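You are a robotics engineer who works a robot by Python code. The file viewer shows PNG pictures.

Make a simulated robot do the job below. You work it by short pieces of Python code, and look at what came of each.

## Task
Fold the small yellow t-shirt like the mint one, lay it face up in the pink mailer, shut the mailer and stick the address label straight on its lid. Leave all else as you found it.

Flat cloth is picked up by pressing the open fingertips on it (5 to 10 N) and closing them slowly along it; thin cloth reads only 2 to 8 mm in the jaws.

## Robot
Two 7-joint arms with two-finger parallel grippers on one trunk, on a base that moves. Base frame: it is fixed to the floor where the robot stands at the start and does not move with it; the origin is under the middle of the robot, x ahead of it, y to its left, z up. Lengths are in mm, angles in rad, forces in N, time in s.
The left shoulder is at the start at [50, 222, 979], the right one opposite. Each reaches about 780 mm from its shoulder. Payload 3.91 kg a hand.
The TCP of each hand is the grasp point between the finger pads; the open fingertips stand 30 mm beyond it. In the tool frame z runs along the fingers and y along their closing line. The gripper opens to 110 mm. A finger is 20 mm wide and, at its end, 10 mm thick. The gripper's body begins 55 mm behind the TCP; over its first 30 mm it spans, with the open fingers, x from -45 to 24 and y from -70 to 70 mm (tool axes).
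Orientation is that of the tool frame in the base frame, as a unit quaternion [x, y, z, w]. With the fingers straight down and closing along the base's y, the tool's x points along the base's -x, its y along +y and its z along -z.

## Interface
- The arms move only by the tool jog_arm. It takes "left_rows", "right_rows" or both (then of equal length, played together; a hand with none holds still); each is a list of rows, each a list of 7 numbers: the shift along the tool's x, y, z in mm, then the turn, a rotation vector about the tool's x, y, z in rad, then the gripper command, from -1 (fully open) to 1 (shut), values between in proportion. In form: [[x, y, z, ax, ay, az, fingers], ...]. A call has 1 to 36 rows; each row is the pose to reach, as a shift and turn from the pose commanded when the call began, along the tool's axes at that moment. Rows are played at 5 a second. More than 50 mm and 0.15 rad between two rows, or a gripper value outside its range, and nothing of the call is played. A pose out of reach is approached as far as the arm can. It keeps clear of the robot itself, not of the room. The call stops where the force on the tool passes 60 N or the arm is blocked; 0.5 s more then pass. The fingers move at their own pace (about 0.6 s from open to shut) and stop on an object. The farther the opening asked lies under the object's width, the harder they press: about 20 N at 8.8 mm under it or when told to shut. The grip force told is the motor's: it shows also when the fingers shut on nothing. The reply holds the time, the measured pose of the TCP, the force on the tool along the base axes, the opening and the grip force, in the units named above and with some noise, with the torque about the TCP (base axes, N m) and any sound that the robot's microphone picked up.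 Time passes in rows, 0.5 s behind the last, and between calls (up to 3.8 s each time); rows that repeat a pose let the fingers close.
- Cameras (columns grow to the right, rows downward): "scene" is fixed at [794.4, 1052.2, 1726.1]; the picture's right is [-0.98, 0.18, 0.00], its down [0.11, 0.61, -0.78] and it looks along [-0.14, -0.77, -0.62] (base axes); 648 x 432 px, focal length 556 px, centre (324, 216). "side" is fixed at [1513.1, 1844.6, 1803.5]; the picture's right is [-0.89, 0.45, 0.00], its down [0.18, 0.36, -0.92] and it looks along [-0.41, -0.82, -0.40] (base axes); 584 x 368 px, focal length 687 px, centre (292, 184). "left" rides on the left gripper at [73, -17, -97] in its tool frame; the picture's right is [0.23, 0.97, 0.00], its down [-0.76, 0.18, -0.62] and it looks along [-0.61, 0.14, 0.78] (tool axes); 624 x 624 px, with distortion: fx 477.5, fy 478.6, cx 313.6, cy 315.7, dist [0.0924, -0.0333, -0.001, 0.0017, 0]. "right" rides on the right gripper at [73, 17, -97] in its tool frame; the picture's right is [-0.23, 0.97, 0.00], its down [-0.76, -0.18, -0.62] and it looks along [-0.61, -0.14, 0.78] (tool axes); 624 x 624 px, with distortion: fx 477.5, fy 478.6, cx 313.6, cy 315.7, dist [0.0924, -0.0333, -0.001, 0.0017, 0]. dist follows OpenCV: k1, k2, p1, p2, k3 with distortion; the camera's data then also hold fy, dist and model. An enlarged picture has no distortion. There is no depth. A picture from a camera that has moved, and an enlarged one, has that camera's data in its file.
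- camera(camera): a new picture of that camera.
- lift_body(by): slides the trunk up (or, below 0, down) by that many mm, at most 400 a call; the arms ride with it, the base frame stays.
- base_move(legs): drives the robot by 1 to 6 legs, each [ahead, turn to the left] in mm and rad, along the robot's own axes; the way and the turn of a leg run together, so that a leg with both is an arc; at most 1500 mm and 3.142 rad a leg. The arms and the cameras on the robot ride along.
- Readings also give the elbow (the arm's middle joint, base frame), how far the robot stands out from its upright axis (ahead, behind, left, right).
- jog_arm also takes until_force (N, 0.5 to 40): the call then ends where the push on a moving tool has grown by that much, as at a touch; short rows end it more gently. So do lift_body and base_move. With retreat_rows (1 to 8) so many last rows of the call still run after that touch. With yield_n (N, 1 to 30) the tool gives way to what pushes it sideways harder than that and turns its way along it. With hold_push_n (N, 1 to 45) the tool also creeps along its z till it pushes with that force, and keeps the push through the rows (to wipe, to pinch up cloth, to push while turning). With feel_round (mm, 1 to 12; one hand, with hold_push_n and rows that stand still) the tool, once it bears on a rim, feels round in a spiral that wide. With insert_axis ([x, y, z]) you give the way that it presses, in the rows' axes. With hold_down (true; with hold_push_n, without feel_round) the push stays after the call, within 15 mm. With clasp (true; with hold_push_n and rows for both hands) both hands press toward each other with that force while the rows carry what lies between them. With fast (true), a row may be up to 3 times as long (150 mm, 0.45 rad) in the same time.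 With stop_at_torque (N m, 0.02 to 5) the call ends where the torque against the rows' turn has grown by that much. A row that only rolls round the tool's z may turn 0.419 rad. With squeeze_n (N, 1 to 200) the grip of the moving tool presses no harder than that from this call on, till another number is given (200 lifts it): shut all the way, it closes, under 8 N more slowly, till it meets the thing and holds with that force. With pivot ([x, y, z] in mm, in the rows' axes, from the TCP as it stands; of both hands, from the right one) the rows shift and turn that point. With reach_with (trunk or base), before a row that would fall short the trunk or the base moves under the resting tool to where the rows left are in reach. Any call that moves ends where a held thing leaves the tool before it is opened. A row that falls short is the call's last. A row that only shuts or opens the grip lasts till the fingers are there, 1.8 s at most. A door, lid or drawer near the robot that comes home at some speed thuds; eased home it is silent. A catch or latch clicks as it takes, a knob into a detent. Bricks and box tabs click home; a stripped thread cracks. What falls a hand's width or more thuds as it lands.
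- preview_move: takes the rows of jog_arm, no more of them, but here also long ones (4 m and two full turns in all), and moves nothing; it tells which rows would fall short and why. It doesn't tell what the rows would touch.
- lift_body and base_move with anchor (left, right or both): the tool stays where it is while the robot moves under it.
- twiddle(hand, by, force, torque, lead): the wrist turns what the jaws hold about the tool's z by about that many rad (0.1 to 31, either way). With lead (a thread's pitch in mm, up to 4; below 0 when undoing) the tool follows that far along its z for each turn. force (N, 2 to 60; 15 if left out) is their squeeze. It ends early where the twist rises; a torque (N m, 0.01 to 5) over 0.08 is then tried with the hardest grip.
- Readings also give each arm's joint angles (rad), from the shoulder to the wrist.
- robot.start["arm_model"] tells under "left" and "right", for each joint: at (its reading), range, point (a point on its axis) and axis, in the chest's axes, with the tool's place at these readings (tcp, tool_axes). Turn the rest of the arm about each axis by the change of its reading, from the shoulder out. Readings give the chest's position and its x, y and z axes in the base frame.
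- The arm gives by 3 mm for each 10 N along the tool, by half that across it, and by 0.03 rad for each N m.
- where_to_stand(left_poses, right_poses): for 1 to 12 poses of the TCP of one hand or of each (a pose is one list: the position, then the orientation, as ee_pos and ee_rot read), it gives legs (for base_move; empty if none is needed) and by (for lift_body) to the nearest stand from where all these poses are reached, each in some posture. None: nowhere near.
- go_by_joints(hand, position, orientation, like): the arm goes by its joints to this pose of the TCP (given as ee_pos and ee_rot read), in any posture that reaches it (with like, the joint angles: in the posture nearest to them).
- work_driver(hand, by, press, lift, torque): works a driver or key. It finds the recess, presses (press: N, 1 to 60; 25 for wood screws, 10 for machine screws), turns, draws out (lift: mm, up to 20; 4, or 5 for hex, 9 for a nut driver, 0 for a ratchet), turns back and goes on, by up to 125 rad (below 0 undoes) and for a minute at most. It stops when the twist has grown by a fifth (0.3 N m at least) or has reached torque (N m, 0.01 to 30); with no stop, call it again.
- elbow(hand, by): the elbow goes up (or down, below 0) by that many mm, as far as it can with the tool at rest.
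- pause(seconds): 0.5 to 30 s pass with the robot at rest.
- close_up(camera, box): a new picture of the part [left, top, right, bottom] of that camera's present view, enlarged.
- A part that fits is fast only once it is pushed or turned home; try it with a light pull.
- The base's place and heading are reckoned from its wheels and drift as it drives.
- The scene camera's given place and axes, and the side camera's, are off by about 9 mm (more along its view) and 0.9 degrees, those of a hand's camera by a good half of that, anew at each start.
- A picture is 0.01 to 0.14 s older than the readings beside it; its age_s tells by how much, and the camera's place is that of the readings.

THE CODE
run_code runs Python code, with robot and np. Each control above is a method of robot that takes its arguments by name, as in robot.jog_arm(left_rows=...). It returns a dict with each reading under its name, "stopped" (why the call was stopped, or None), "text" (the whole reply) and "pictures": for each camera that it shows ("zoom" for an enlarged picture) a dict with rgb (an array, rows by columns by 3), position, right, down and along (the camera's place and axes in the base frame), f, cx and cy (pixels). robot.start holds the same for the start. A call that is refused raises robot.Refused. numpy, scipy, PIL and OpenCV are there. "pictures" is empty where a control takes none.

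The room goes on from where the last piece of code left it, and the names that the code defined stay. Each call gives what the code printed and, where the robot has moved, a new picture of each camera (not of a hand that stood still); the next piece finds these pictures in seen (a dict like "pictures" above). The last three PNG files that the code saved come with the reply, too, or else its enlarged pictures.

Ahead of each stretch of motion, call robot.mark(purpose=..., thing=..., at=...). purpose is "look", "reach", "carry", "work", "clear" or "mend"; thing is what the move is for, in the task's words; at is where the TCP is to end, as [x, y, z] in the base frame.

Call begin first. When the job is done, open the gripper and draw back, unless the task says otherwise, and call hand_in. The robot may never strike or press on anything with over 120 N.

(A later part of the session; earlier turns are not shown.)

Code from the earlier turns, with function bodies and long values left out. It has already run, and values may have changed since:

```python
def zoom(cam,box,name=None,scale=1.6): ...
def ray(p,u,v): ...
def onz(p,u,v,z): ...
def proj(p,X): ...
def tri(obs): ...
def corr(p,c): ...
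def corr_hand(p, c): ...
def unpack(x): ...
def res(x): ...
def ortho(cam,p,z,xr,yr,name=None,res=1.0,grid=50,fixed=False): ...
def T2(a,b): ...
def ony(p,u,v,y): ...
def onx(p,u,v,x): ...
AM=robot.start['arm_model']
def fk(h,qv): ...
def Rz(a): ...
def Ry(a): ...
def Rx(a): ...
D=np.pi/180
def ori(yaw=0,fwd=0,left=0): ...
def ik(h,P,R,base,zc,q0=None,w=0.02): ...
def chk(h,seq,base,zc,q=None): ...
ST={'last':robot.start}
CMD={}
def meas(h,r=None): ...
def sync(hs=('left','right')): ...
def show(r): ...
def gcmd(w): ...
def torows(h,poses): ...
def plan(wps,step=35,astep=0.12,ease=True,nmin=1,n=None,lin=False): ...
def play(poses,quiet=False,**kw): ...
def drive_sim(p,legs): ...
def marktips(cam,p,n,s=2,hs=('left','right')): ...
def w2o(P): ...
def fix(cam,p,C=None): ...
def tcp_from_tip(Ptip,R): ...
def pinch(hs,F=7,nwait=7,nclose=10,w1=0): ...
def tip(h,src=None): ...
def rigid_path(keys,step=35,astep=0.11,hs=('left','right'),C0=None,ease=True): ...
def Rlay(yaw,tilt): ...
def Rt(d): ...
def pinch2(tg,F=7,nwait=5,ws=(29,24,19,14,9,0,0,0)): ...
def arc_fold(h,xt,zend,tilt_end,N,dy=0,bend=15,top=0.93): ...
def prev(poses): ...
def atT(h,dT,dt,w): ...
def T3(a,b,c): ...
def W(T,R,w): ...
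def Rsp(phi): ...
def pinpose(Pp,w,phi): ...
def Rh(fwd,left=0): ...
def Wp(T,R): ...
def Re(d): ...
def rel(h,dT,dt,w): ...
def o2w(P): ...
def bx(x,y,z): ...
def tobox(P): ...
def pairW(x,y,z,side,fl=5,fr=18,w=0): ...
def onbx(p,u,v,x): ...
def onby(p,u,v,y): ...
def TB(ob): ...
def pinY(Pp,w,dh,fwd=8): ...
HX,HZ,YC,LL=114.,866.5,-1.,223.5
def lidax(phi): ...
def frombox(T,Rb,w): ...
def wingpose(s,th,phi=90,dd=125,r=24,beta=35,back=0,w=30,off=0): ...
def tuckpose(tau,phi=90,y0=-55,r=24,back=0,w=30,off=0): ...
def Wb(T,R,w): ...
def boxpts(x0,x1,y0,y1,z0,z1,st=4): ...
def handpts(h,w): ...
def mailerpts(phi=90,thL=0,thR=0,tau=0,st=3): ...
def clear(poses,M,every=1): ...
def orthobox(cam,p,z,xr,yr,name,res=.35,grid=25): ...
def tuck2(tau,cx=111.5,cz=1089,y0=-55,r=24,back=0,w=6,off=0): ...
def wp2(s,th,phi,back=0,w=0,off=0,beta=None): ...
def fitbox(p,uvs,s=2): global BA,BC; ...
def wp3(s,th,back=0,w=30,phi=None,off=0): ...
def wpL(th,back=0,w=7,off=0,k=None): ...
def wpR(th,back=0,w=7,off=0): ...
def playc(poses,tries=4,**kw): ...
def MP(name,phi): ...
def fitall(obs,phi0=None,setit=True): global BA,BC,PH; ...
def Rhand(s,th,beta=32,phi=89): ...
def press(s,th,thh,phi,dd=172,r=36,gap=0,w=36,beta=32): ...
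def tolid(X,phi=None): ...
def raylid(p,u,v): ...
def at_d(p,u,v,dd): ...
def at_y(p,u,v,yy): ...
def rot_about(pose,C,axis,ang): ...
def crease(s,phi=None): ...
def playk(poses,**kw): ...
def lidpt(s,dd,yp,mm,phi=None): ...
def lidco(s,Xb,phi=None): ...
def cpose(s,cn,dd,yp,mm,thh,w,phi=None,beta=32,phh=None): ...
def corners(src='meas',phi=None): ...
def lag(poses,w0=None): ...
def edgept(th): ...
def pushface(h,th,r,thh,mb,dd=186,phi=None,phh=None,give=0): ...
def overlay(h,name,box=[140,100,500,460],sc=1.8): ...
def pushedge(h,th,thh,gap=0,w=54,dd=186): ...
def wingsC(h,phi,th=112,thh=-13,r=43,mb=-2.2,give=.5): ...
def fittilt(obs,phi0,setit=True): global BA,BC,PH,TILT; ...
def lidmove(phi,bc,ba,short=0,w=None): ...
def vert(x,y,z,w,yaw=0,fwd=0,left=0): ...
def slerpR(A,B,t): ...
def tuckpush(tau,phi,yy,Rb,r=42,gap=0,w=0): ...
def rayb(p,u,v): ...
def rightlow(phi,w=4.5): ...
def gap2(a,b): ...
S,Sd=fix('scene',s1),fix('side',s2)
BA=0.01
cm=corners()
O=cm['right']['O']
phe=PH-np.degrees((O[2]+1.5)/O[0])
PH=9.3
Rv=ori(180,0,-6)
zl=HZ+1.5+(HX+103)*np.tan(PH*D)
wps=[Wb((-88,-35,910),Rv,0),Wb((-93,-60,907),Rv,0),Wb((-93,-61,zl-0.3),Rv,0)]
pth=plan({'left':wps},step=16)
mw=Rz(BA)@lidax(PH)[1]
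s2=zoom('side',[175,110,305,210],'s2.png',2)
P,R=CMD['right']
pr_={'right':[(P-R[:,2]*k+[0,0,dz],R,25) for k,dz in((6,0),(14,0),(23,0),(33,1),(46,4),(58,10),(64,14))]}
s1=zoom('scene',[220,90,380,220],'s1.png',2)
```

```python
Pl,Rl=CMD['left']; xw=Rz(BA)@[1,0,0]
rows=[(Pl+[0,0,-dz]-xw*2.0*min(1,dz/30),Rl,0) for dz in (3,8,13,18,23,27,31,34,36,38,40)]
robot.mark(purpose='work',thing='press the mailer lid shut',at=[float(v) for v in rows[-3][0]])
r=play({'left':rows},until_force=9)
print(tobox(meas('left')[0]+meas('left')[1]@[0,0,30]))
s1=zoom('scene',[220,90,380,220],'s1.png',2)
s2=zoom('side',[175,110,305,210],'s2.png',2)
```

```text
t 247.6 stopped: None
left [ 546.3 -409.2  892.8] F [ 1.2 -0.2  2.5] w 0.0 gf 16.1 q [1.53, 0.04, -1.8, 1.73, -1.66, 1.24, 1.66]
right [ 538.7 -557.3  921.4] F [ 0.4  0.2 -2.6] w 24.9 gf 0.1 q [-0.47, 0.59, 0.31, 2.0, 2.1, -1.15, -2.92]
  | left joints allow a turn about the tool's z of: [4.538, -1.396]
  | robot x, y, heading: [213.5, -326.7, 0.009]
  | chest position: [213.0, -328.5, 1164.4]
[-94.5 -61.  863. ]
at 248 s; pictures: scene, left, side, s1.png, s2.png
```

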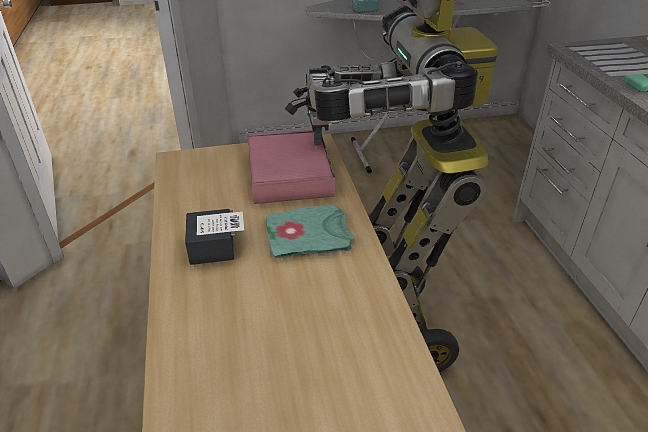

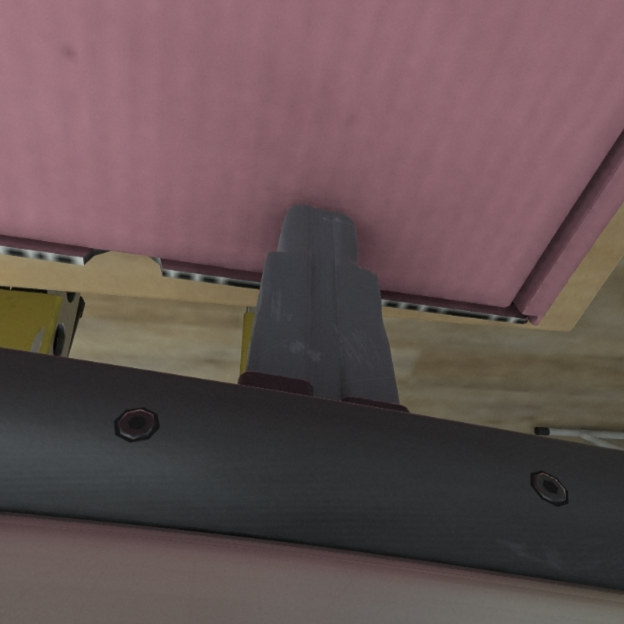

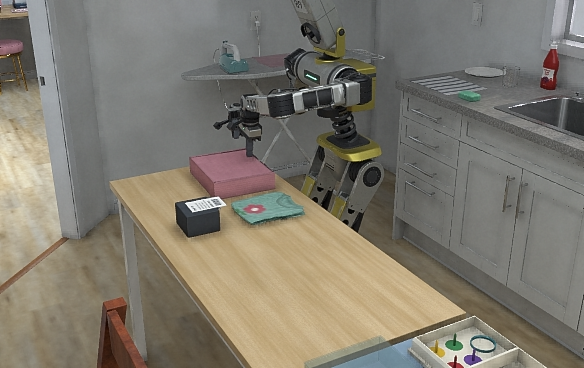

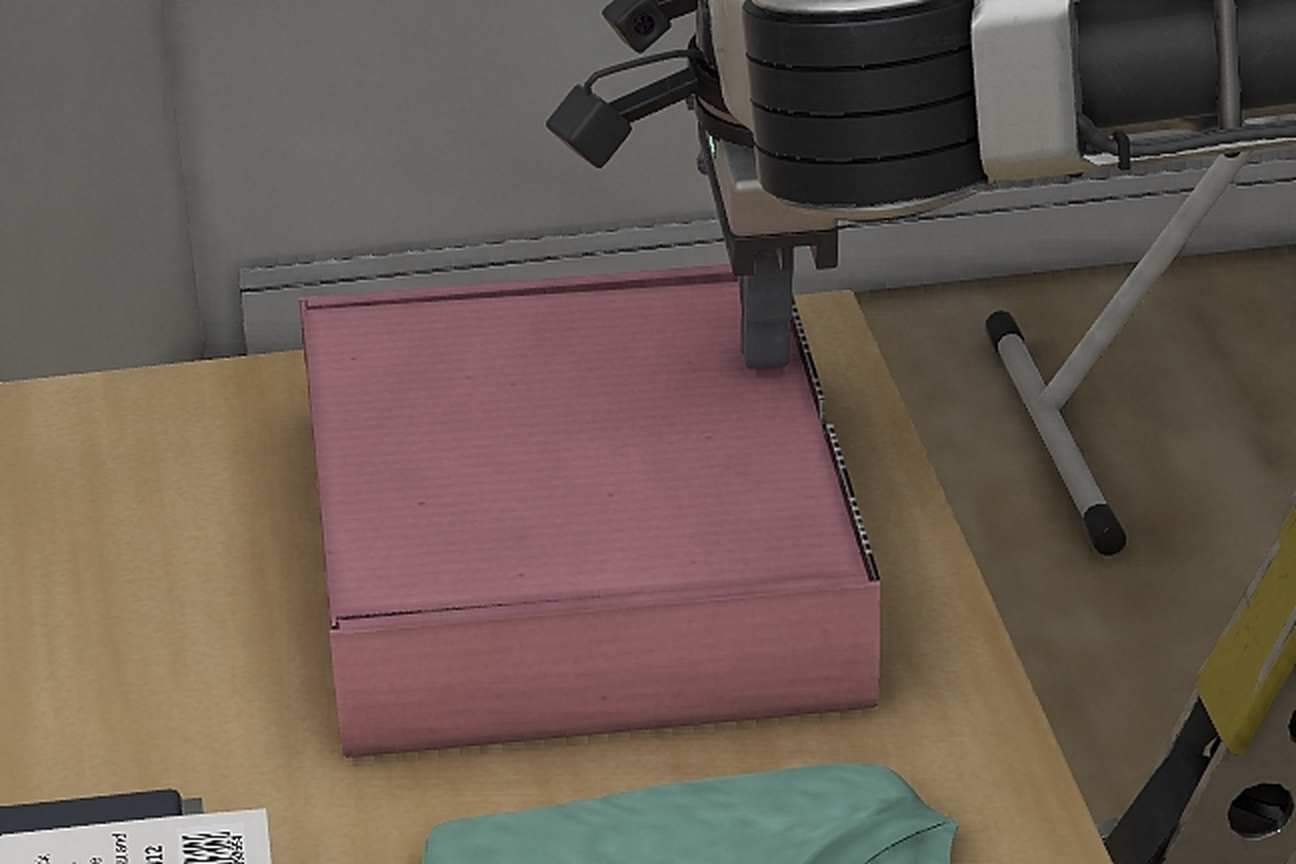

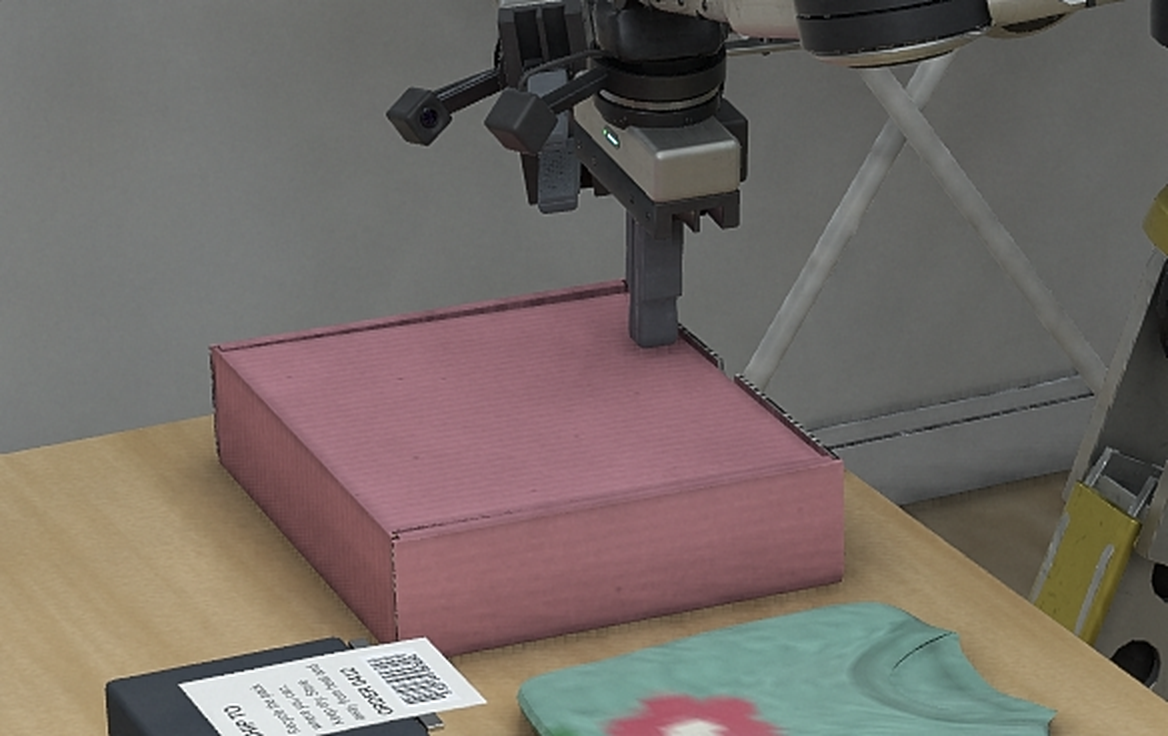

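```python
d1=zoom('scene',[178,198,256,268],'d1.png',2)
d2=zoom('side',[168,190,232,240],'d2.png',2)
```

```text
at 248 s; pictures: d1.png, d2.png
```

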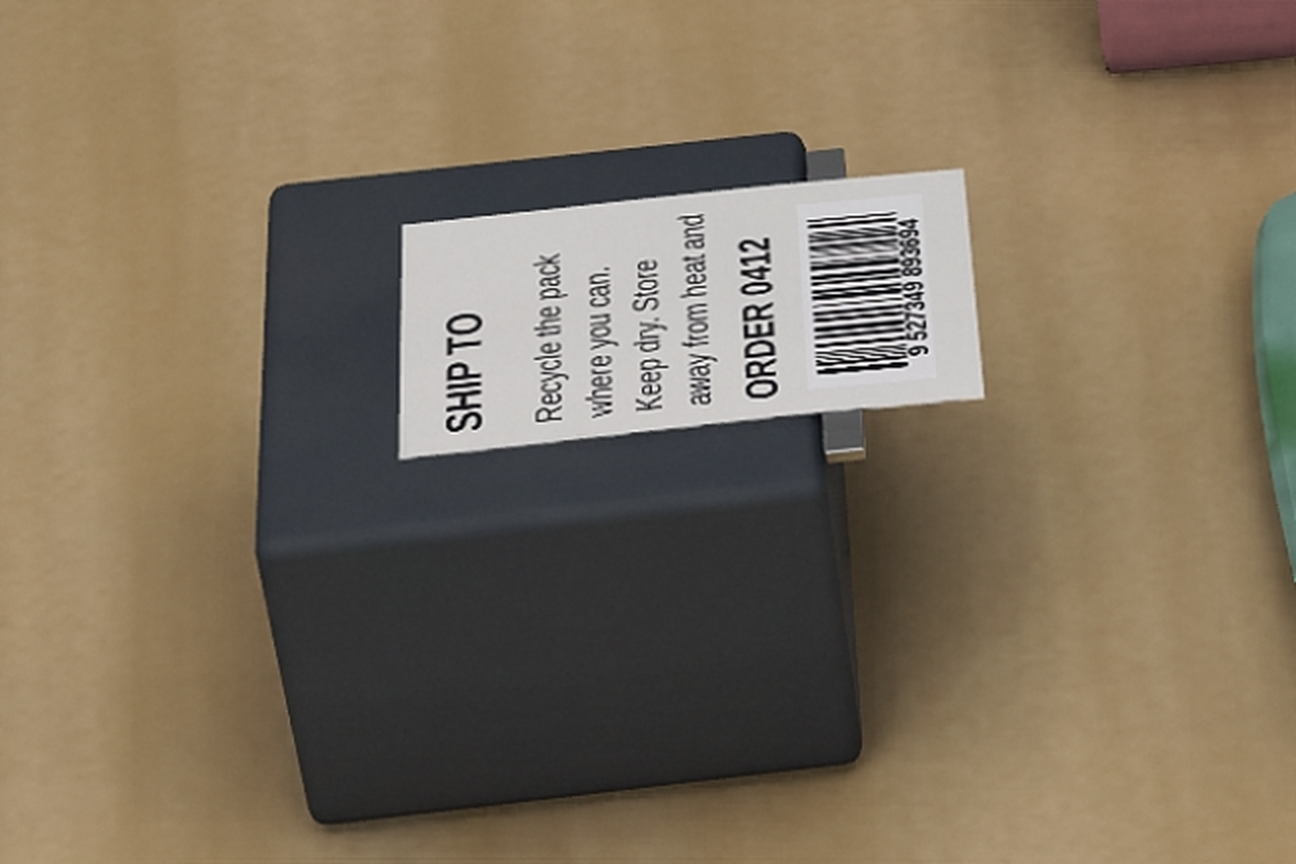

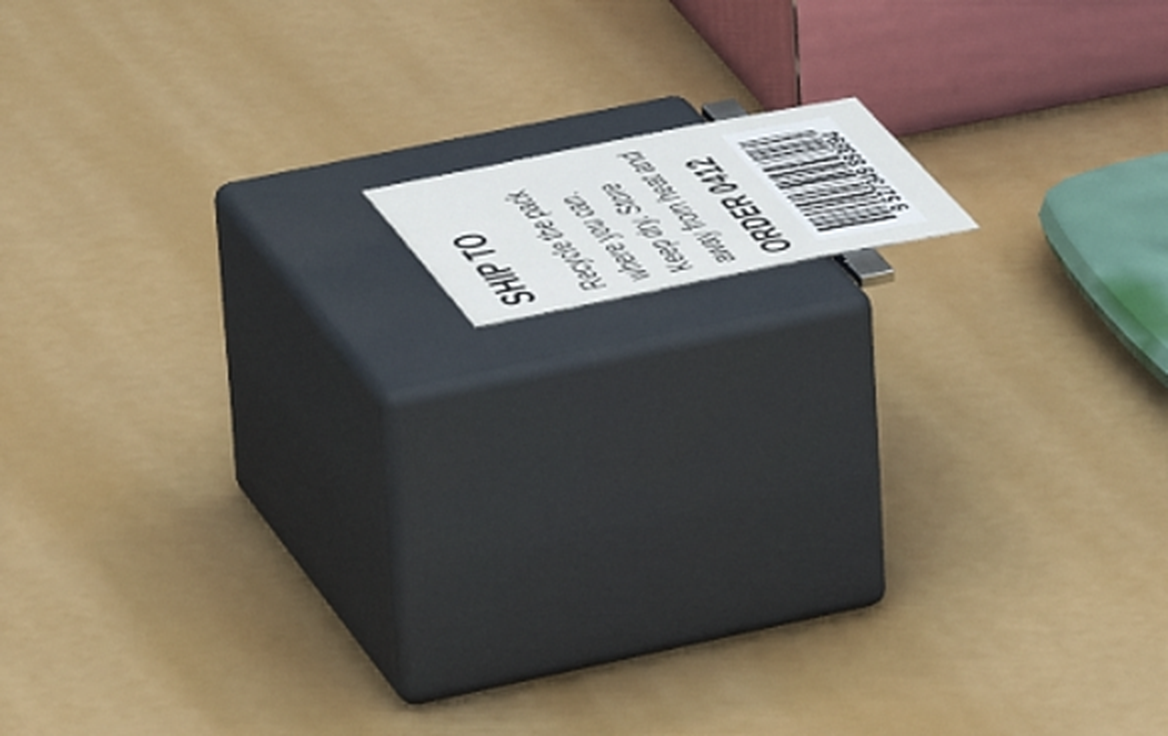

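```python
D1,D2=fix('scene',d1),fix('side',d2); LB={}
for nm,a,b in(('farR',(402,225),(362,191)),('farL',(399,459),(475,327)),('nearR',(962,169),(854,98)),('nearL',(985,398),(979,228)),('barL',(864,448),(893,270)),('barR',(844,149),(734,100))):
    X,e=tri([(D1,a[0]/2,a[1]/2),(D2,b[0]/2,b[1]/2)]); LB[nm]=X; print(nm,X.round(1),e)
ax=(LB['farR']+LB['farL']-LB['nearR']-LB['nearL'])/2; LY=np.arctan2(ax[1],ax[0]); print('axis yaw',LY,np.linalg.norm(ax))
def Rlab(yaw,pitch,side):
    "fingers forward, pitched down, jaws one above the other; camera on the left (side=1) or right"
    z=np.array([np.cos(pitch*D),0,-np.sin(pitch*D)]); x=np.array([0,side,0.]); return Rz(yaw)@np.stack([x,np.cross(z,x),z],1)
NE=(LB['nearR']+LB['nearL'])/2; al=np.array([np.cos(LY),np.sin(LY),0])
Pl,Rl=CMD['left']; T0=tip('left'); cands={}
for side in(1,-1):
    Rg=Rlab(LY,10,side); Tg=NE+al*19; Tp=Tg-Rg[:,2]*45
    wps=[W(T0+[0,5,30],Rl,0),W([610,-260,955],slerpR(Rl,Rg,.45),12),W([700,-110,930],slerpR(Rl,Rg,.9),24),W(Tp,Rg,24)]
    pth=plan({'left':wps},step=35,astep=.12); cands[side]=pth
    Rp=Rlab(BA,20,side)
    ext=[W(Tg,Rg,0),W(Tg+[-100,0,25],Rg,0),W([650,-220,940],Rp,0),W(bx(-38,0,905),Rp,0),W(bx(-38,0,880),Rp,0),W(bx(-75,0,890),Rp,0)]
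    print(side,end=' '); prev({'left':pth['left']+ext})
    print('lowest',min((P+np.vstack(handpts('left',w))@R.T)[:,2].min() for P,R,w in pth['left'][3:]))
    clear({'left':pth['left'][1:]},mailerpts(0,90,90,90),2)
```

```text
farR [910.3 -91.9 876.3] [0.0, 0.0]
farL [911.1 -16.  876.3] [0.0, 0.0]
nearR [796.6 -90.7 875.3] [0.0, 0.0]
nearL [797.2 -15.  875.1] [0.1, 0.1]
barL [821.6  -3.6 875.3] [0.0, 0.0]
barR [ 820.2 -103.1  874.7] [0.0, 0.0]
axis yaw -0.009946234089613527 113.82575935510569
1 rows 28 left hand would fall short: row 15, 16, 25, 26, 27, 28 (row 15: joint 5 at its end (1 is at the shoulder); short by 18.0 mm and 0.105 rad; another posture of the arm reaches the last pose; with reach_with the robot looks for a place from which the rows are in reach)
lowest 838.6812092066091
left {('fing', 'lid'): (28.6, 0), ('fing', 'tuck'): (29.0, 0), ('fing', 'walls'): (31.0, 0), ('body', 'table'): (37.7, 20)}
-1 rows 29 left hand would fall short: row 18, 19, 20, 21, 22, 23, 24, 25, 26 (row 18: joint 3, 5 at its end (1 is at the shoulder); short by 25.0 mm and 0.122 rad; another posture of the arm reaches the last pose; with reach_with the robot looks for a place from which the rows are in reach)
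lowest 838.681209206609
left {('fing', 'lid'): (28.7, 0), ('fing', 'tuck'): (29.1, 0), ('fing', 'walls'): (31.2, 0)}
at 248 s; pictures: scene, side
```

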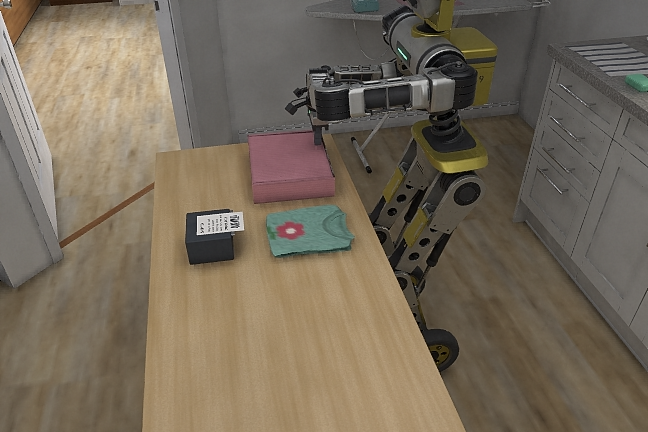

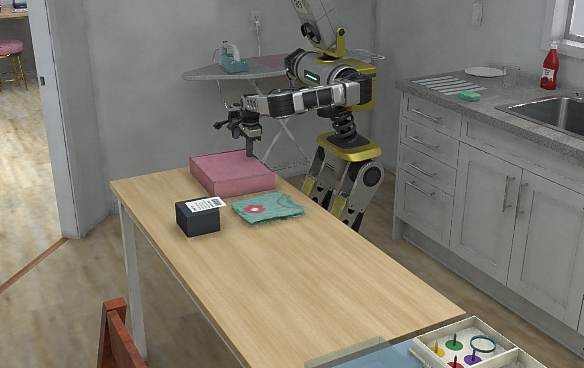

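```python
print(np.round(AM['left']['range'],2).tolist())
base=(213.5,-326.7,0.009); zc=1164
for side in(1,-1):
    Rg=Rlab(LY,10,side); Tg=NE+al*19
    seq=[W(Tg-Rg[:,2]*45,Rg,0)[:2],W(Tg,Rg,0)[:2],W([650,-220,940],Rlab(BA,20,side),0)[:2],W(bx(-38,0,880),Rlab(BA,20,side),0)[:2],W(bx(-38,0,880),Rlab(BA,30,side),0)[:2]]
    for q0 in ([0.3,.6,-.5,1.9,0,-.4,0],[0.3,.6,-.5,1.9,-2.5,.4,0],[1,.8,-1.2,1.9,1.2,-.8,0]):
        print('side',side,q0); chk('left',seq,base,zc,q0)
```

```text
[[-1.15, 2.97], [-0.4, 2.57], [-2.57, 2.57], [0.03, 2.51], [-2.86, 2.86], [-2.01, 2.01], [-3.0, 3.0]]
side 1 [0.3, 0.6, -0.5, 1.9, 0, -0.4, 0]
left [742.  -52.3 888.2] err 0.0 0.00 [0.11, 0.73, -0.5, 1.85, -0.56, -0.56, -0.27] elbow [302.1  87.8 939.2]
left [786.3 -52.7 880.4] err 0.0 0.00 [0.26, 0.66, -0.55, 1.66, -0.54, -0.49, -0.29] elbow [337.9  70.  934.1]
left [ 621.8 -219.3  950.3] err 0.0 0.00 [0.11, 0.42, -0.81, 2.36, -0.55, -1.3, -0.69] elbow [305.1   5.7 890.1]
left [ 576.2 -352.1  890.3] err 0.0 0.00 [0.07, 0.09, -1.14, 2.01, -0.97, -1.34, -0.51] elbow [289.3 -94.8 867.1]
left [ 578.4 -352.1  895. ] err 0.0 0.00 [0.08, 0.02, -1.07, 2.06, -0.78, -1.46, -0.68] elbow [ 295.8 -114.5  867.9]
side 1 [0.3, 0.6, -0.5, 1.9, -2.5, 0.4, 0]
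left [742.  -52.3 888.2] err 0.0 0.00 [0.02, -0.17, 0.31, 1.85, -2.57, 0.56, 0.84] elbow [ 288.2 -148.6  870.2]
left [786.3 -52.7 880.4] err 0.0 0.00 [0.16, -0.15, 0.31, 1.66, -2.58, 0.51, 0.83] elbow [ 327.4 -140.5  875.4]
left [ 621.8 -219.3  950.3] err 6.1 0.26 [-0.44, -0.38, -0.13, 2.35, -2.84, 0.67, 0.94] elbow [ 164.2 -218.   906.1]
left [ 576.2 -352.1  890.3] err 8.2 0.35 [-0.65, -0.38, -0.47, 2.0, -2.84, 0.05, 0.75] elbow [ 112.4 -224.5  935.4]
left [ 578.4 -352.1  895. ] err 11.1 0.47 [-0.63, -0.38, -0.44, 2.08, -2.84, 0.27, 0.82] elbow [ 115.8 -224.   933. ]
side 1 [1, 0.8, -1.2, 1.9, 1.2, -0.8, 0]
left [742.  -52.3 888.2] err 0.0 0.00 [0.67, 1.02, -1.3, 1.85, -0.68, -0.84, 0.32] elbow [ 369.6  140.9 1032.5]
left [786.3 -52.7 880.4] err 0.0 0.00 [0.73, 0.92, -1.29, 1.66, -0.67, -0.75, 0.33] elbow [ 394.6  121.7 1021.5]
left [ 621.8 -219.3  950.3] err 0.0 0.00 [0.7, 0.69, -1.39, 2.36, -0.4, -1.57, -0.18] elbow [419.2  71.  981. ]
left [ 576.2 -352.1  890.3] err 0.0 0.00 [0.59, 0.2, -1.59, 2.01, -0.65, -1.73, -0.14] elbow [424.7 -62.5 917.8]
left [ 578.4 -352.1  895. ] err 0.0 0.00 [0.59, 0.18, -1.47, 2.06, -0.44, -1.78, -0.23] elbow [428.  -68.4 919.1]
side -1 [0.3, 0.6, -0.5, 1.9, 0, -0.4, 0]
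left [742.  -52.3 888.2] err 0.0 0.00 [0.01, -0.11, 0.26, 1.85, 0.52, -0.53, 0.95] elbow [ 282.8 -130.5  867.6]
left [786.3 -52.7 880.4] err 0.0 0.00 [0.14, -0.09, 0.25, 1.66, 0.51, -0.47, 0.94] elbow [ 323.  -124.2  872.8]
left [ 621.8 -219.3  950.3] err 0.0 0.00 [-0.38, -0.38, -0.34, 2.36, -0.41, -0.81, 1.46] elbow [ 177.4 -221.6  903.1]
left [ 576.2 -352.1  890.3] err 0.0 0.00 [-0.54, -0.38, -0.7, 2.01, -1.22, -0.63, 2.21] elbow [ 136.9 -227.8  922.9]
left [ 578.4 -352.1  895. ] err 0.0 0.00 [-0.43, -0.38, -0.74, 2.06, -1.01, -0.93, 2.02] elbow [ 163.2 -228.2  911.2]
side -1 [0.3, 0.6, -0.5, 1.9, -2.5, 0.4, 0]
left [742.  -52.3 888.2] err 0.0 0.00 [-0.03, 0.1, 0.09, 1.85, -2.84, 0.44, -1.77] elbow [272.2 -73.7 867.4]
left [786.3 -52.7 880.4] err 0.0 0.00 [0.11, 0.1, 0.07, 1.66, -2.84, 0.4, -1.78] elbow [314.3 -72.9 872.1]
left [ 621.8 -219.3  950.3] err 6.1 0.26 [-0.44, -0.38, -0.13, 2.35, -2.84, 0.67, -2.21] elbow [ 164.3 -218.   906. ]
left [ 576.2 -352.1  890.3] err 8.2 0.35 [-0.65, -0.38, -0.47, 2.0, -2.84, 0.05, -2.39] elbow [ 112.4 -224.5  935.4]
left [ 578.4 -352.1  895. ] err 11.1 0.47 [-0.63, -0.38, -0.44, 2.08, -2.84, 0.27, -2.32] elbow [ 115.8 -224.   933. ]
side -1 [1, 0.8, -1.2, 1.9, 1.2, -0.8, 0]
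left [742.  -52.3 888.2] err 0.0 0.00 [0.03, -0.17, 0.31, 1.85, 0.57, -0.56, 0.84] elbow [ 288.4 -149.1  870.3]
left [786.3 -52.7 880.4] err 0.0 0.00 [0.16, -0.15, 0.31, 1.66, 0.56, -0.51, 0.82] elbow [ 327.6 -141.   875.5]
left [ 621.8 -219.3  950.3] err 0.0 0.00 [-0.38, -0.38, -0.34, 2.36, -0.41, -0.81, 1.46] elbow [ 177.4 -221.6  903.1]
left [ 576.2 -352.1  890.3] err 0.0 0.00 [-0.54, -0.38, -0.7, 2.01, -1.22, -0.63, 2.21] elbow [ 136.9 -227.8  922.9]
left [ 578.4 -352.1  895. ] err 0.0 0.00 [-0.43, -0.38, -0.74, 2.06, -1.01, -0.93, 2.02] elbow [ 163.2 -228.2  911.2]
at 248 s; pictures: none, as the robot has not moved
```

```python
def fkw(h,q,base,zc):
    p,r,_=fk(h,q); Rb_=Rz(base[2]); return Rb_@p+[base[0],base[1],zc],Rb_@r
Rg=Rlab(LY,10,1); Tg=NE+al*19
qn=np.array(ST['last']['left_joint angles'])
Pa=CMD['left'][0]+[0,8,45]; qa,*_=ik('left',Pa,CMD['left'][1],base,zc,qn)
Pe=W(Tg-Rg[:,2]*75+[0,-8,18],Rg,24)[0]
for q0 in ([0.67,1.02,-1.3,1.85,-0.68,-0.84,0.32],[0.11,0.73,-0.5,1.85,-0.56,-0.56,-0.27]):
    qe,*_=ik('left',Pe,Rg,base,zc,q0)
    way=[fkw('left',qa+(qe-qa)*t,base,zc) for t in np.linspace(0,1,9)]
    for (P_,R_),t in zip(way,np.linspace(0,1,9)): print(P_.round(0),R_[:,2].round(2),'low',(P_+np.vstack(handpts('left',20))@R_.T)[:,2].min().round(0))
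    wps=[(P_,R_,min(24,4*i)) for i,(P_,R_) in enumerate(way)]+[W(Tg-Rg[:,2]*42,Rg,24)]
    pth=plan({'left':wps},step=35,astep=.125); ok=prev(pth); cands[tuple(q0)]=pth
    clear({'left':pth['left'][1:]},mailerpts(0,90,90,90),2)
```

```text
[ 546. -401.  938.] [-0.  -0.1 -1. ] low 906.0
[ 528. -427.  940.] [-0.2 -0.4 -0.9] low 903.0
[ 533. -443.  959.] [-0.2 -0.7 -0.7] low 922.0
[ 563. -439.  981.] [-0.1 -0.9 -0.4] low 944.0
[ 610. -410.  994.] [ 0.1 -1.  -0.2] low 941.0
[ 663. -353.  992.] [ 0.4 -0.9 -0.1] low 931.0
[ 705. -271.  972.] [ 0.7 -0.7 -0. ] low 910.0
[ 724. -170.  942.] [ 0.9 -0.4 -0.1] low 884.0
[712. -60. 911.] [ 1.  -0.  -0.2] low 862.0
rows 31 every row is in reach
left {('fing', 'lid'): (38.1, 0), ('fing', 'tuck'): (38.4, 0), ('body', 'walls'): (37.7, 22)}
[ 546. -401.  938.] [-0.  -0.1 -1. ] low 906.0
[ 505. -450.  959.] [-0.3 -0.5 -0.8] low 921.0
[ 502. -477. 1004.] [-0.4 -0.8 -0.5] low 970.0
[ 538. -474. 1049.] [-0.2 -1.  -0.1] low 994.0
[ 599. -436. 1071.] [ 0.1 -1.   0.1] low 990.0
[ 665. -366. 1062.] [ 0.4 -0.9  0.2] low 953.0
[ 713. -273. 1023.] [ 0.8 -0.6  0.2] low 923.0
[ 730. -167.  968.] [ 0.9 -0.3  0. ] low 901.0
[712. -60. 911.] [ 1.  -0.  -0.2] low 862.0
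rows 35 every row is in reach
left {('fing', 'lid'): (37.0, 0), ('fing', 'tuck'): (37.3, 0), ('fing', 'walls'): (39.2, 0)}
at 248 s; pictures: scene, side
```

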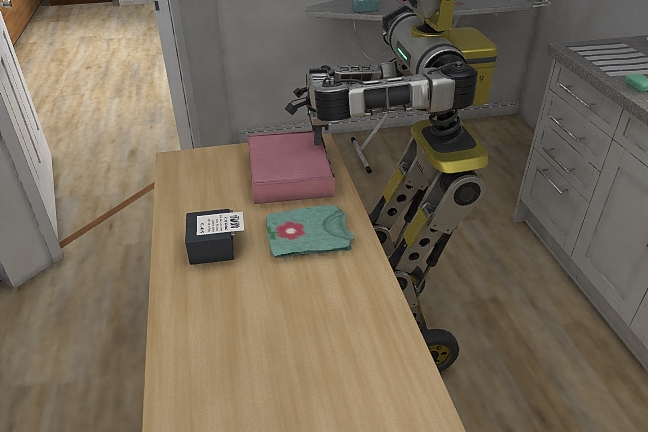

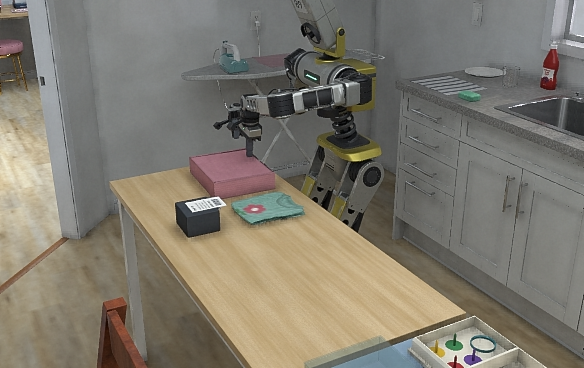

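```python
qe,*_=ik('left',Pe,Rg,base,zc,[0.67,1.02,-1.3,1.85,-0.68,-0.84,0.32])
ts=np.linspace(0,1,9); way=[fkw('left',qa+(qe-qa)*t,base,zc) for t in ts]
Rp=Rlab(BA,20,1)
ext=[W(Tg,Rg,0),W(Tg+[-100,0,25],Rg,0),W([650,-220,940],Rp,0),W(bx(-38,0,905),Rp,0),W(bx(-38,0,880),Rp,0),W(bx(-75,0,890),Rp,0)]
best=None
for k in (0.8,0.5,0):
    wps=[]
    for i,((P_,R_),t) in enumerate(zip(way,ts)):
        Ps=Pa+(Pe-Pa)*t**1.3+[0,0,48*np.sin(np.pi*t)]
        wps.append((P_*(1-k)+Ps*k,R_,min(24,4*i)))
    wps+=[W(Tg-Rg[:,2]*42,Rg,24)]
    pth=plan({'left':wps},step=35,astep=.13); print(k,end=' ')
    ok=prev({'left':pth['left']+ext})
    clear({'left':pth['left'][1:]},mailerpts(0,90,90,90),2)
    if ok and best is None: best=pth
print(min(gap2(a,(*CMD['right'],25)) for a in best['left'][:12:2]) if best else None)
```

```text
0.8 rows 36 every row is in reach
left {('fing', 'lid'): (36.9, 0), ('fing', 'tuck'): (37.1, 0), ('fing', 'walls'): (39.0, 0), ('body', 'table'): (37.2, 28)}
0.5 rows 36 every row is in reach
left {('fing', 'lid'): (37.3, 0), ('fing', 'tuck'): (37.6, 0), ('fing', 'walls'): (39.5, 0), ('body', 'table'): (37.2, 28)}
0 rows 36 left hand would fall short: row 33, 34, 35, 36 (row 33: the arm would meet the robot's body; short by 161.0 mm and 0.157 rad; another posture of the arm reaches the last pose; with reach_with the robot looks for a place from which the rows are in reach)
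left {('fing', 'lid'): (38.3, 0), ('fing', 'tuck'): (38.6, 0), ('body', 'walls'): (39.8, 20), ('body', 'table'): (37.2, 28)}
70.0
at 248 s; pictures: scene, side
```

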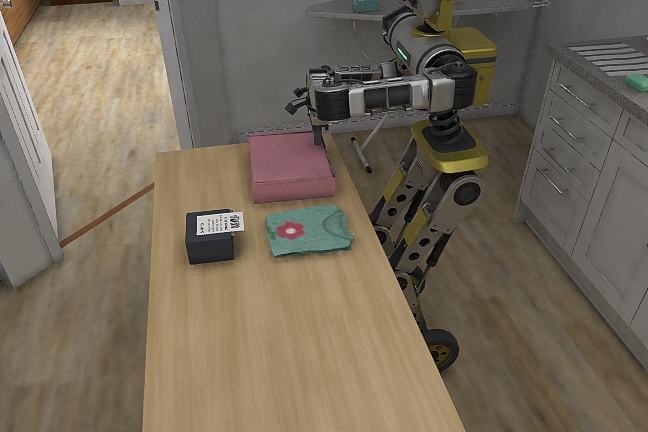

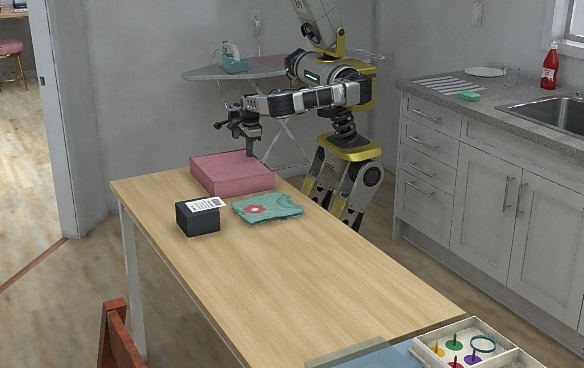

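```python
P0_,R0_=CMD['left']
robot.mark(purpose='clear',thing='mailer lid',at=[float(v) for v in Pa])
r=play({'left':[(P0_+(Pa-P0_)*k,R0_,0) for k in(.15,.45,.8,1)]})
s1=zoom('scene',[220,110,360,215],'s1.png',2)
s2=zoom('side',[180,130,290,205],'s2.png',2)
```

```text
t 248.9 stopped: None
left [ 546.  -401.6  938.5] F [-0.7 -1.4  0.7] w 0.0 gf 16.0 q [1.62, 0.08, -1.74, 1.78, -1.57, 1.29, 1.66]
right [ 538.8 -557.4  921.3] F [ 1.   0.8 -1.4] w 24.9 gf 0.2 q [-0.47, 0.59, 0.31, 2.0, 2.1, -1.15, -2.92]
  | left joints allow a turn about the tool's z of: [4.538, -1.222]
  | robot x, y, heading: [213.5, -326.7, 0.009]
  | chest position: [213.0, -328.5, 1164.7]
at 249 s; pictures: scene, left, side, s1.png, s2.png
```

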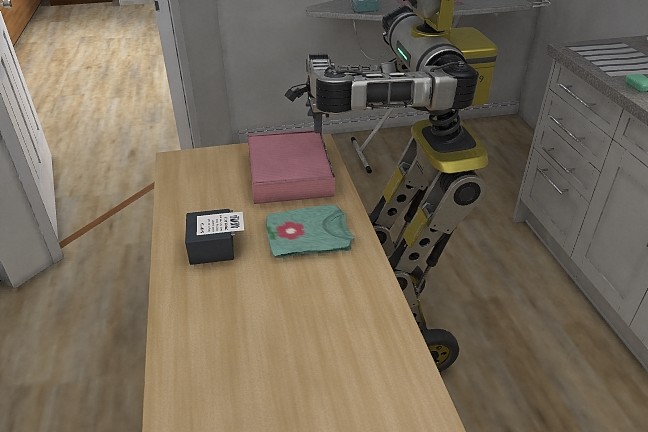

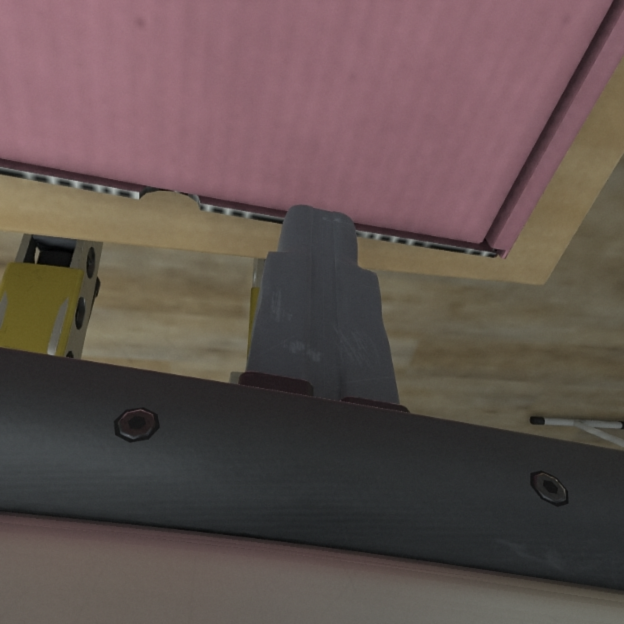

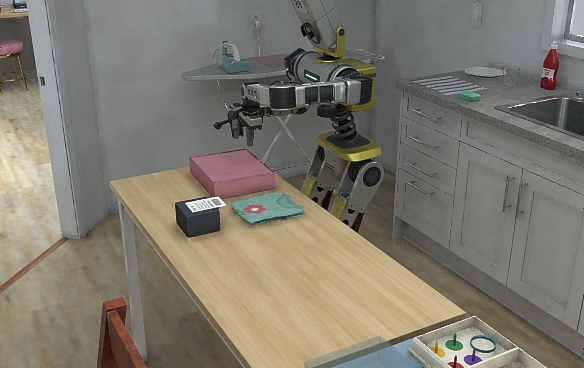

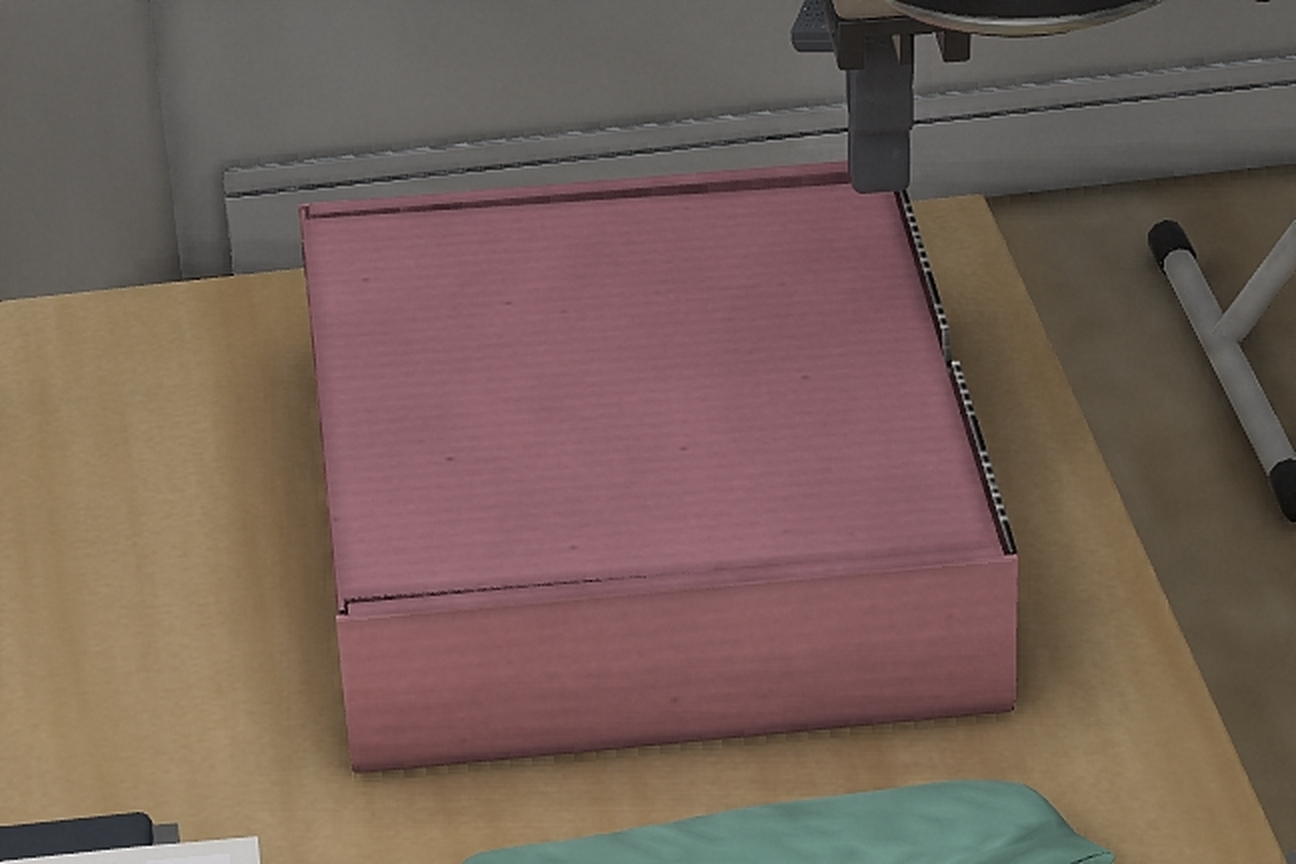

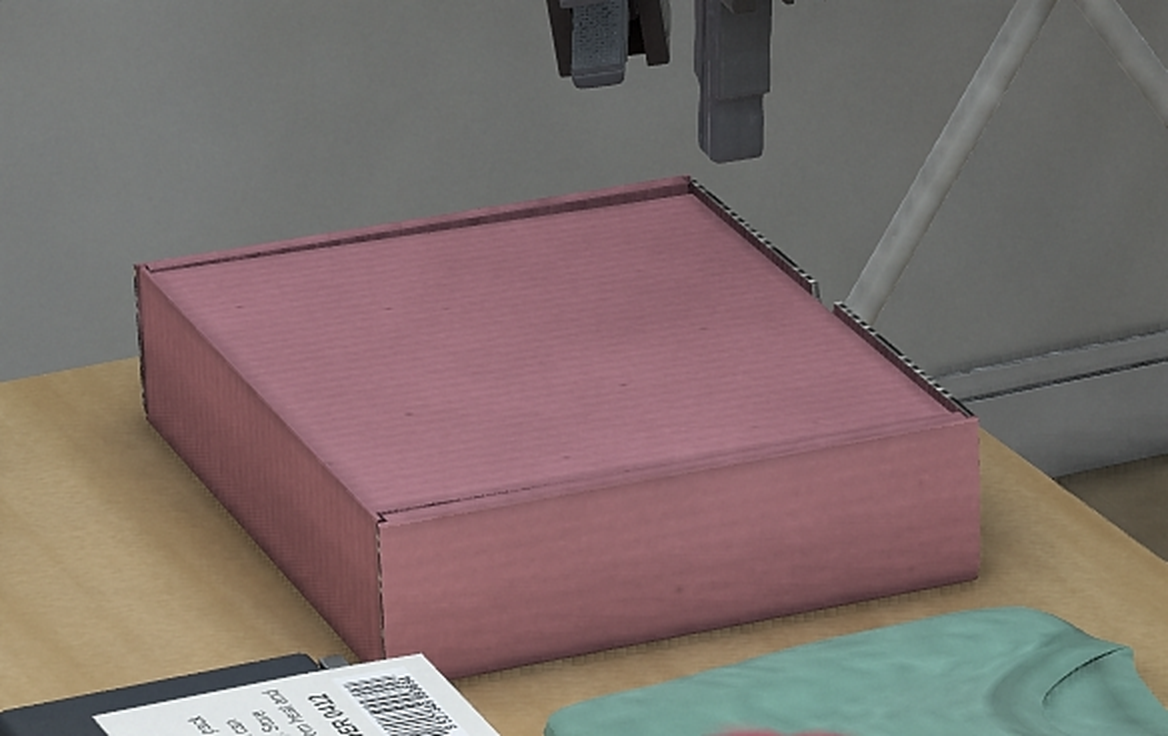

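```python
wps=[]
for i,((P_,R_),t) in enumerate(zip(way,ts)):
    if i==0: continue
    Ps=Pa+(Pe-Pa)*t**1.3+[0,0,48*np.sin(np.pi*t)]
    wps.append((P_*.2+Ps*.8,R_,min(24,4*i)))
wps+=[W(Tg-Rg[:,2]*36,Rg,24)]
pth=plan({'left':wps},step=35,astep=.13)
robot.mark(purpose='reach',thing='address label',at=[float(v) for v in W(Tg,Rg,0)[0]])
if prev(pth): r=playc(pth)
d1=zoom('scene',[190,190,290,265],'d1.png',2)
d2=zoom('side',[180,180,270,240],'d2.png',2)
```

```text
rows 28 every row is in reach
t 254.9 stopped: None
left [751.5 -53.  886.2] F [ 2.4 -2.7 -0.9] w 24.0 gf 0.0 q [0.3, 0.86, -0.77, 1.8, -0.66, -0.65, 0.01]
right [ 538.8 -557.3  921.3] F [ 0.9  0.6 -1.1] w 24.9 gf 0.0 q [-0.47, 0.59, 0.31, 2.0, 2.1, -1.15, -2.92]
  | left joints allow a turn about the tool's z of: [3.84, -4.014]
  | robot x, y, heading: [213.5, -326.7, 0.009]
  | chest position: [213.1, -328.5, 1164.7]
at 255 s; pictures: scene, left, side, d1.png, d2.png
```

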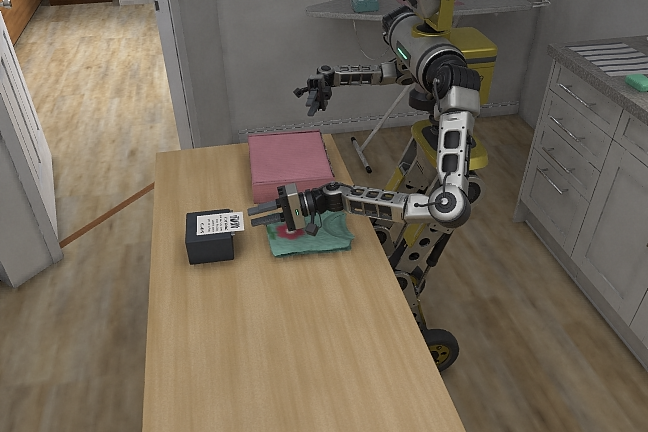

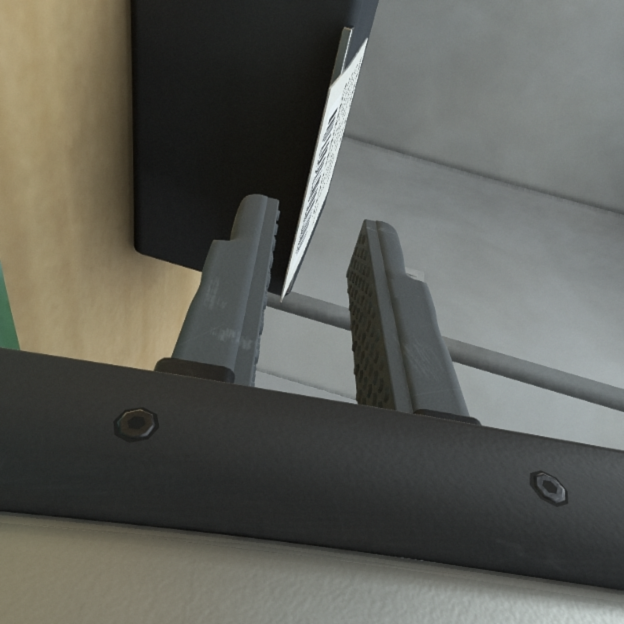

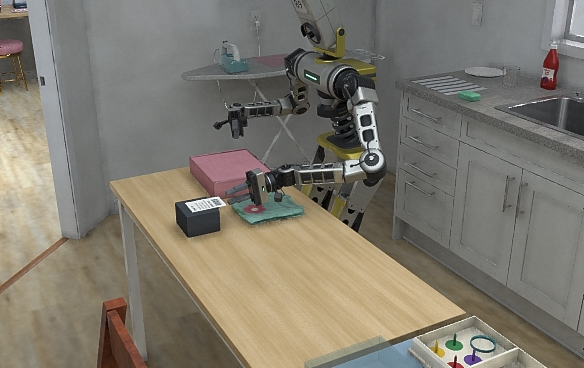

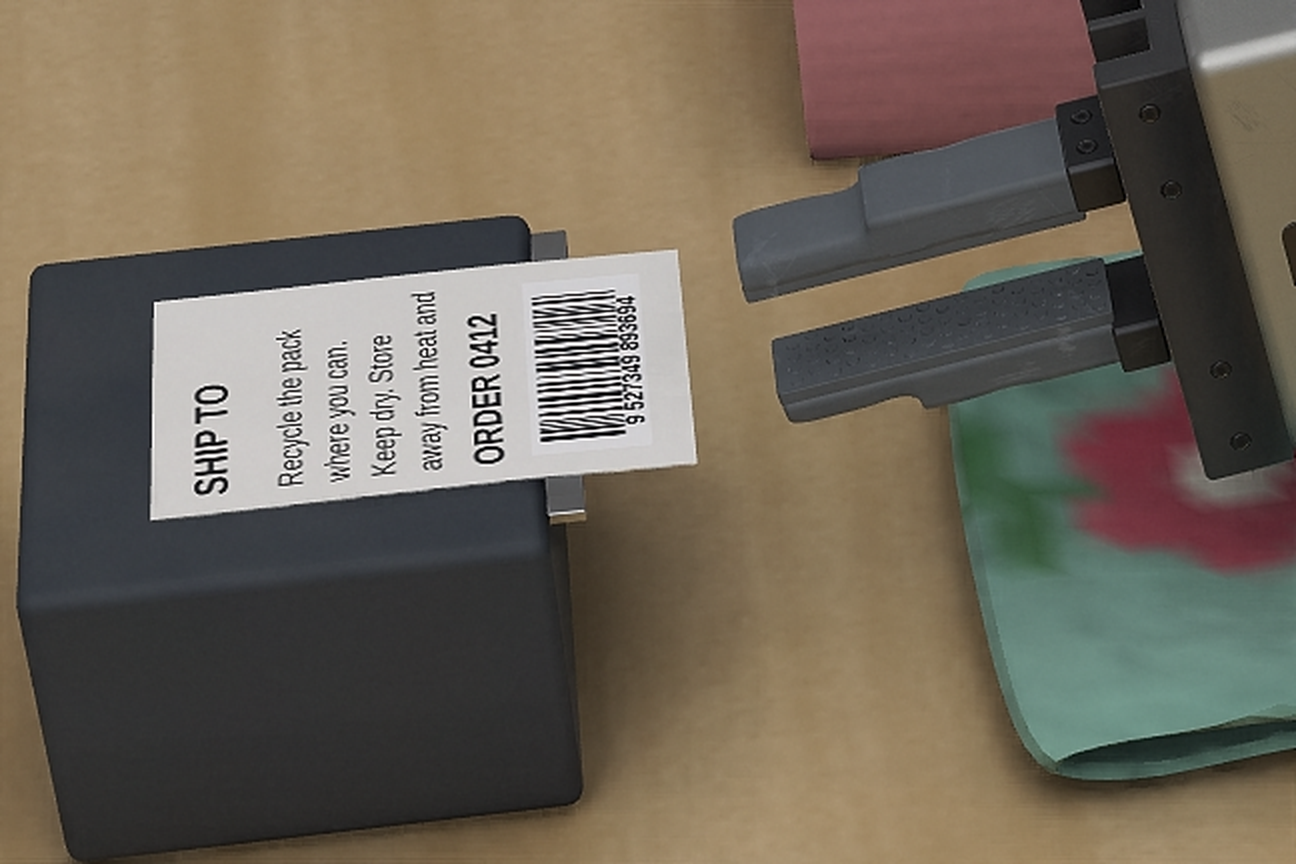

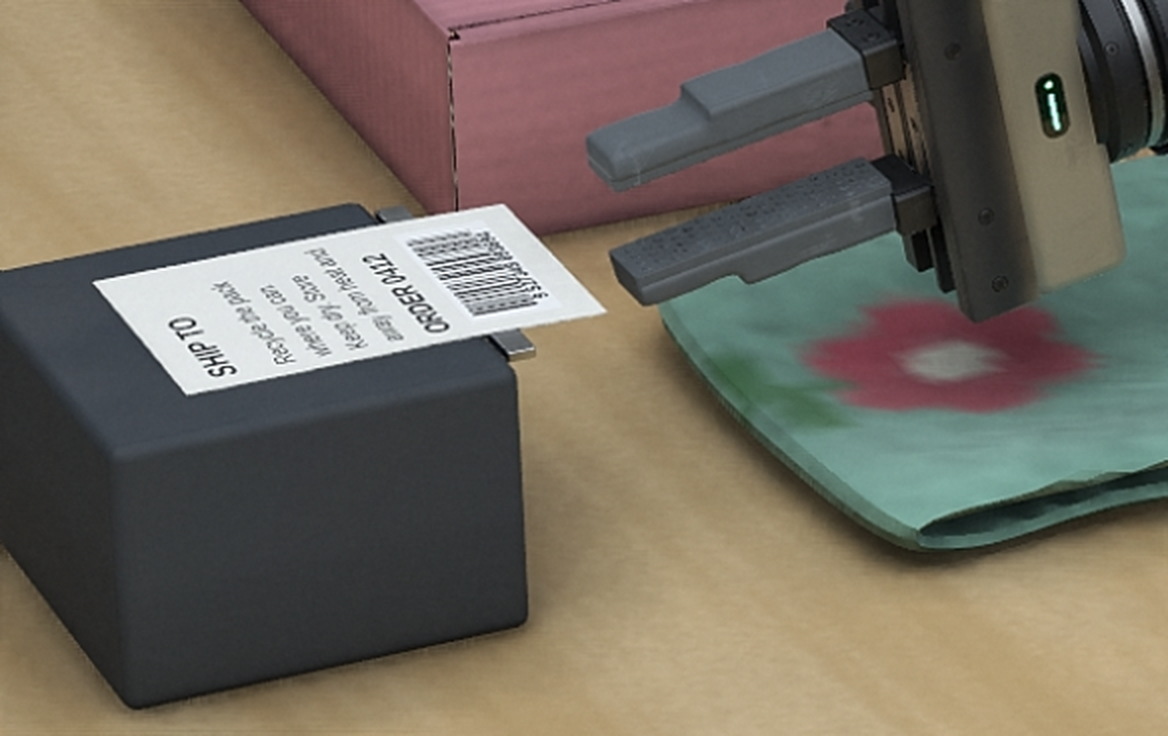

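```python
L_=fix('left',seen['left']); D1b,D2b=fix('scene',d1),fix('side',d2)
for nm,(u,v) in(('nearL',(330,86)),('nearR',(281,303)),('barL',(345,28))):
    o,dv=ray(L_,u,v); X=o+dv*(LB[nm][1]-o[1])/dv[1]; print(nm,X.round(1),LB[nm].round(1))
Pm,Rm=meas('left')
for nm,a,b,c in(('upper pad left corner',(750,302),(616,191),[10,-12,30]),('lower pad left corner',(779,396),(637,280),[10,12,30])):
    X,e=tri([(D1b,a[0]/2,a[1]/2),(D2b,b[0]/2,b[1]/2)]); print(nm,X.round(1),e,(Pm+Rm@c).round(1),(Pm+Rm@(np.array(c)*[1,-1,1])).round(1))
print(Tg)
```

```text
nearL [807.3 -15.  872. ] [797.2 -15.  875.1]
nearR [799.  -90.7 873. ] [796.6 -90.7 875.3]
barL [831.3  -3.6 870.4] [821.6  -3.6 875.3]
upper pad left corner [782.3 -42.8 895.3] [0.2, 0.2] [779.1 -43.2 869.3] [783.2 -43.2 893. ]
lower pad left corner [778.2 -41.8 869.4] [0.1, 0.1] [783.2 -43.2 893. ] [779.1 -43.2 869.3]
[815.9 -53.  875.2]
at 255 s; pictures: none, as the robot has not moved
```

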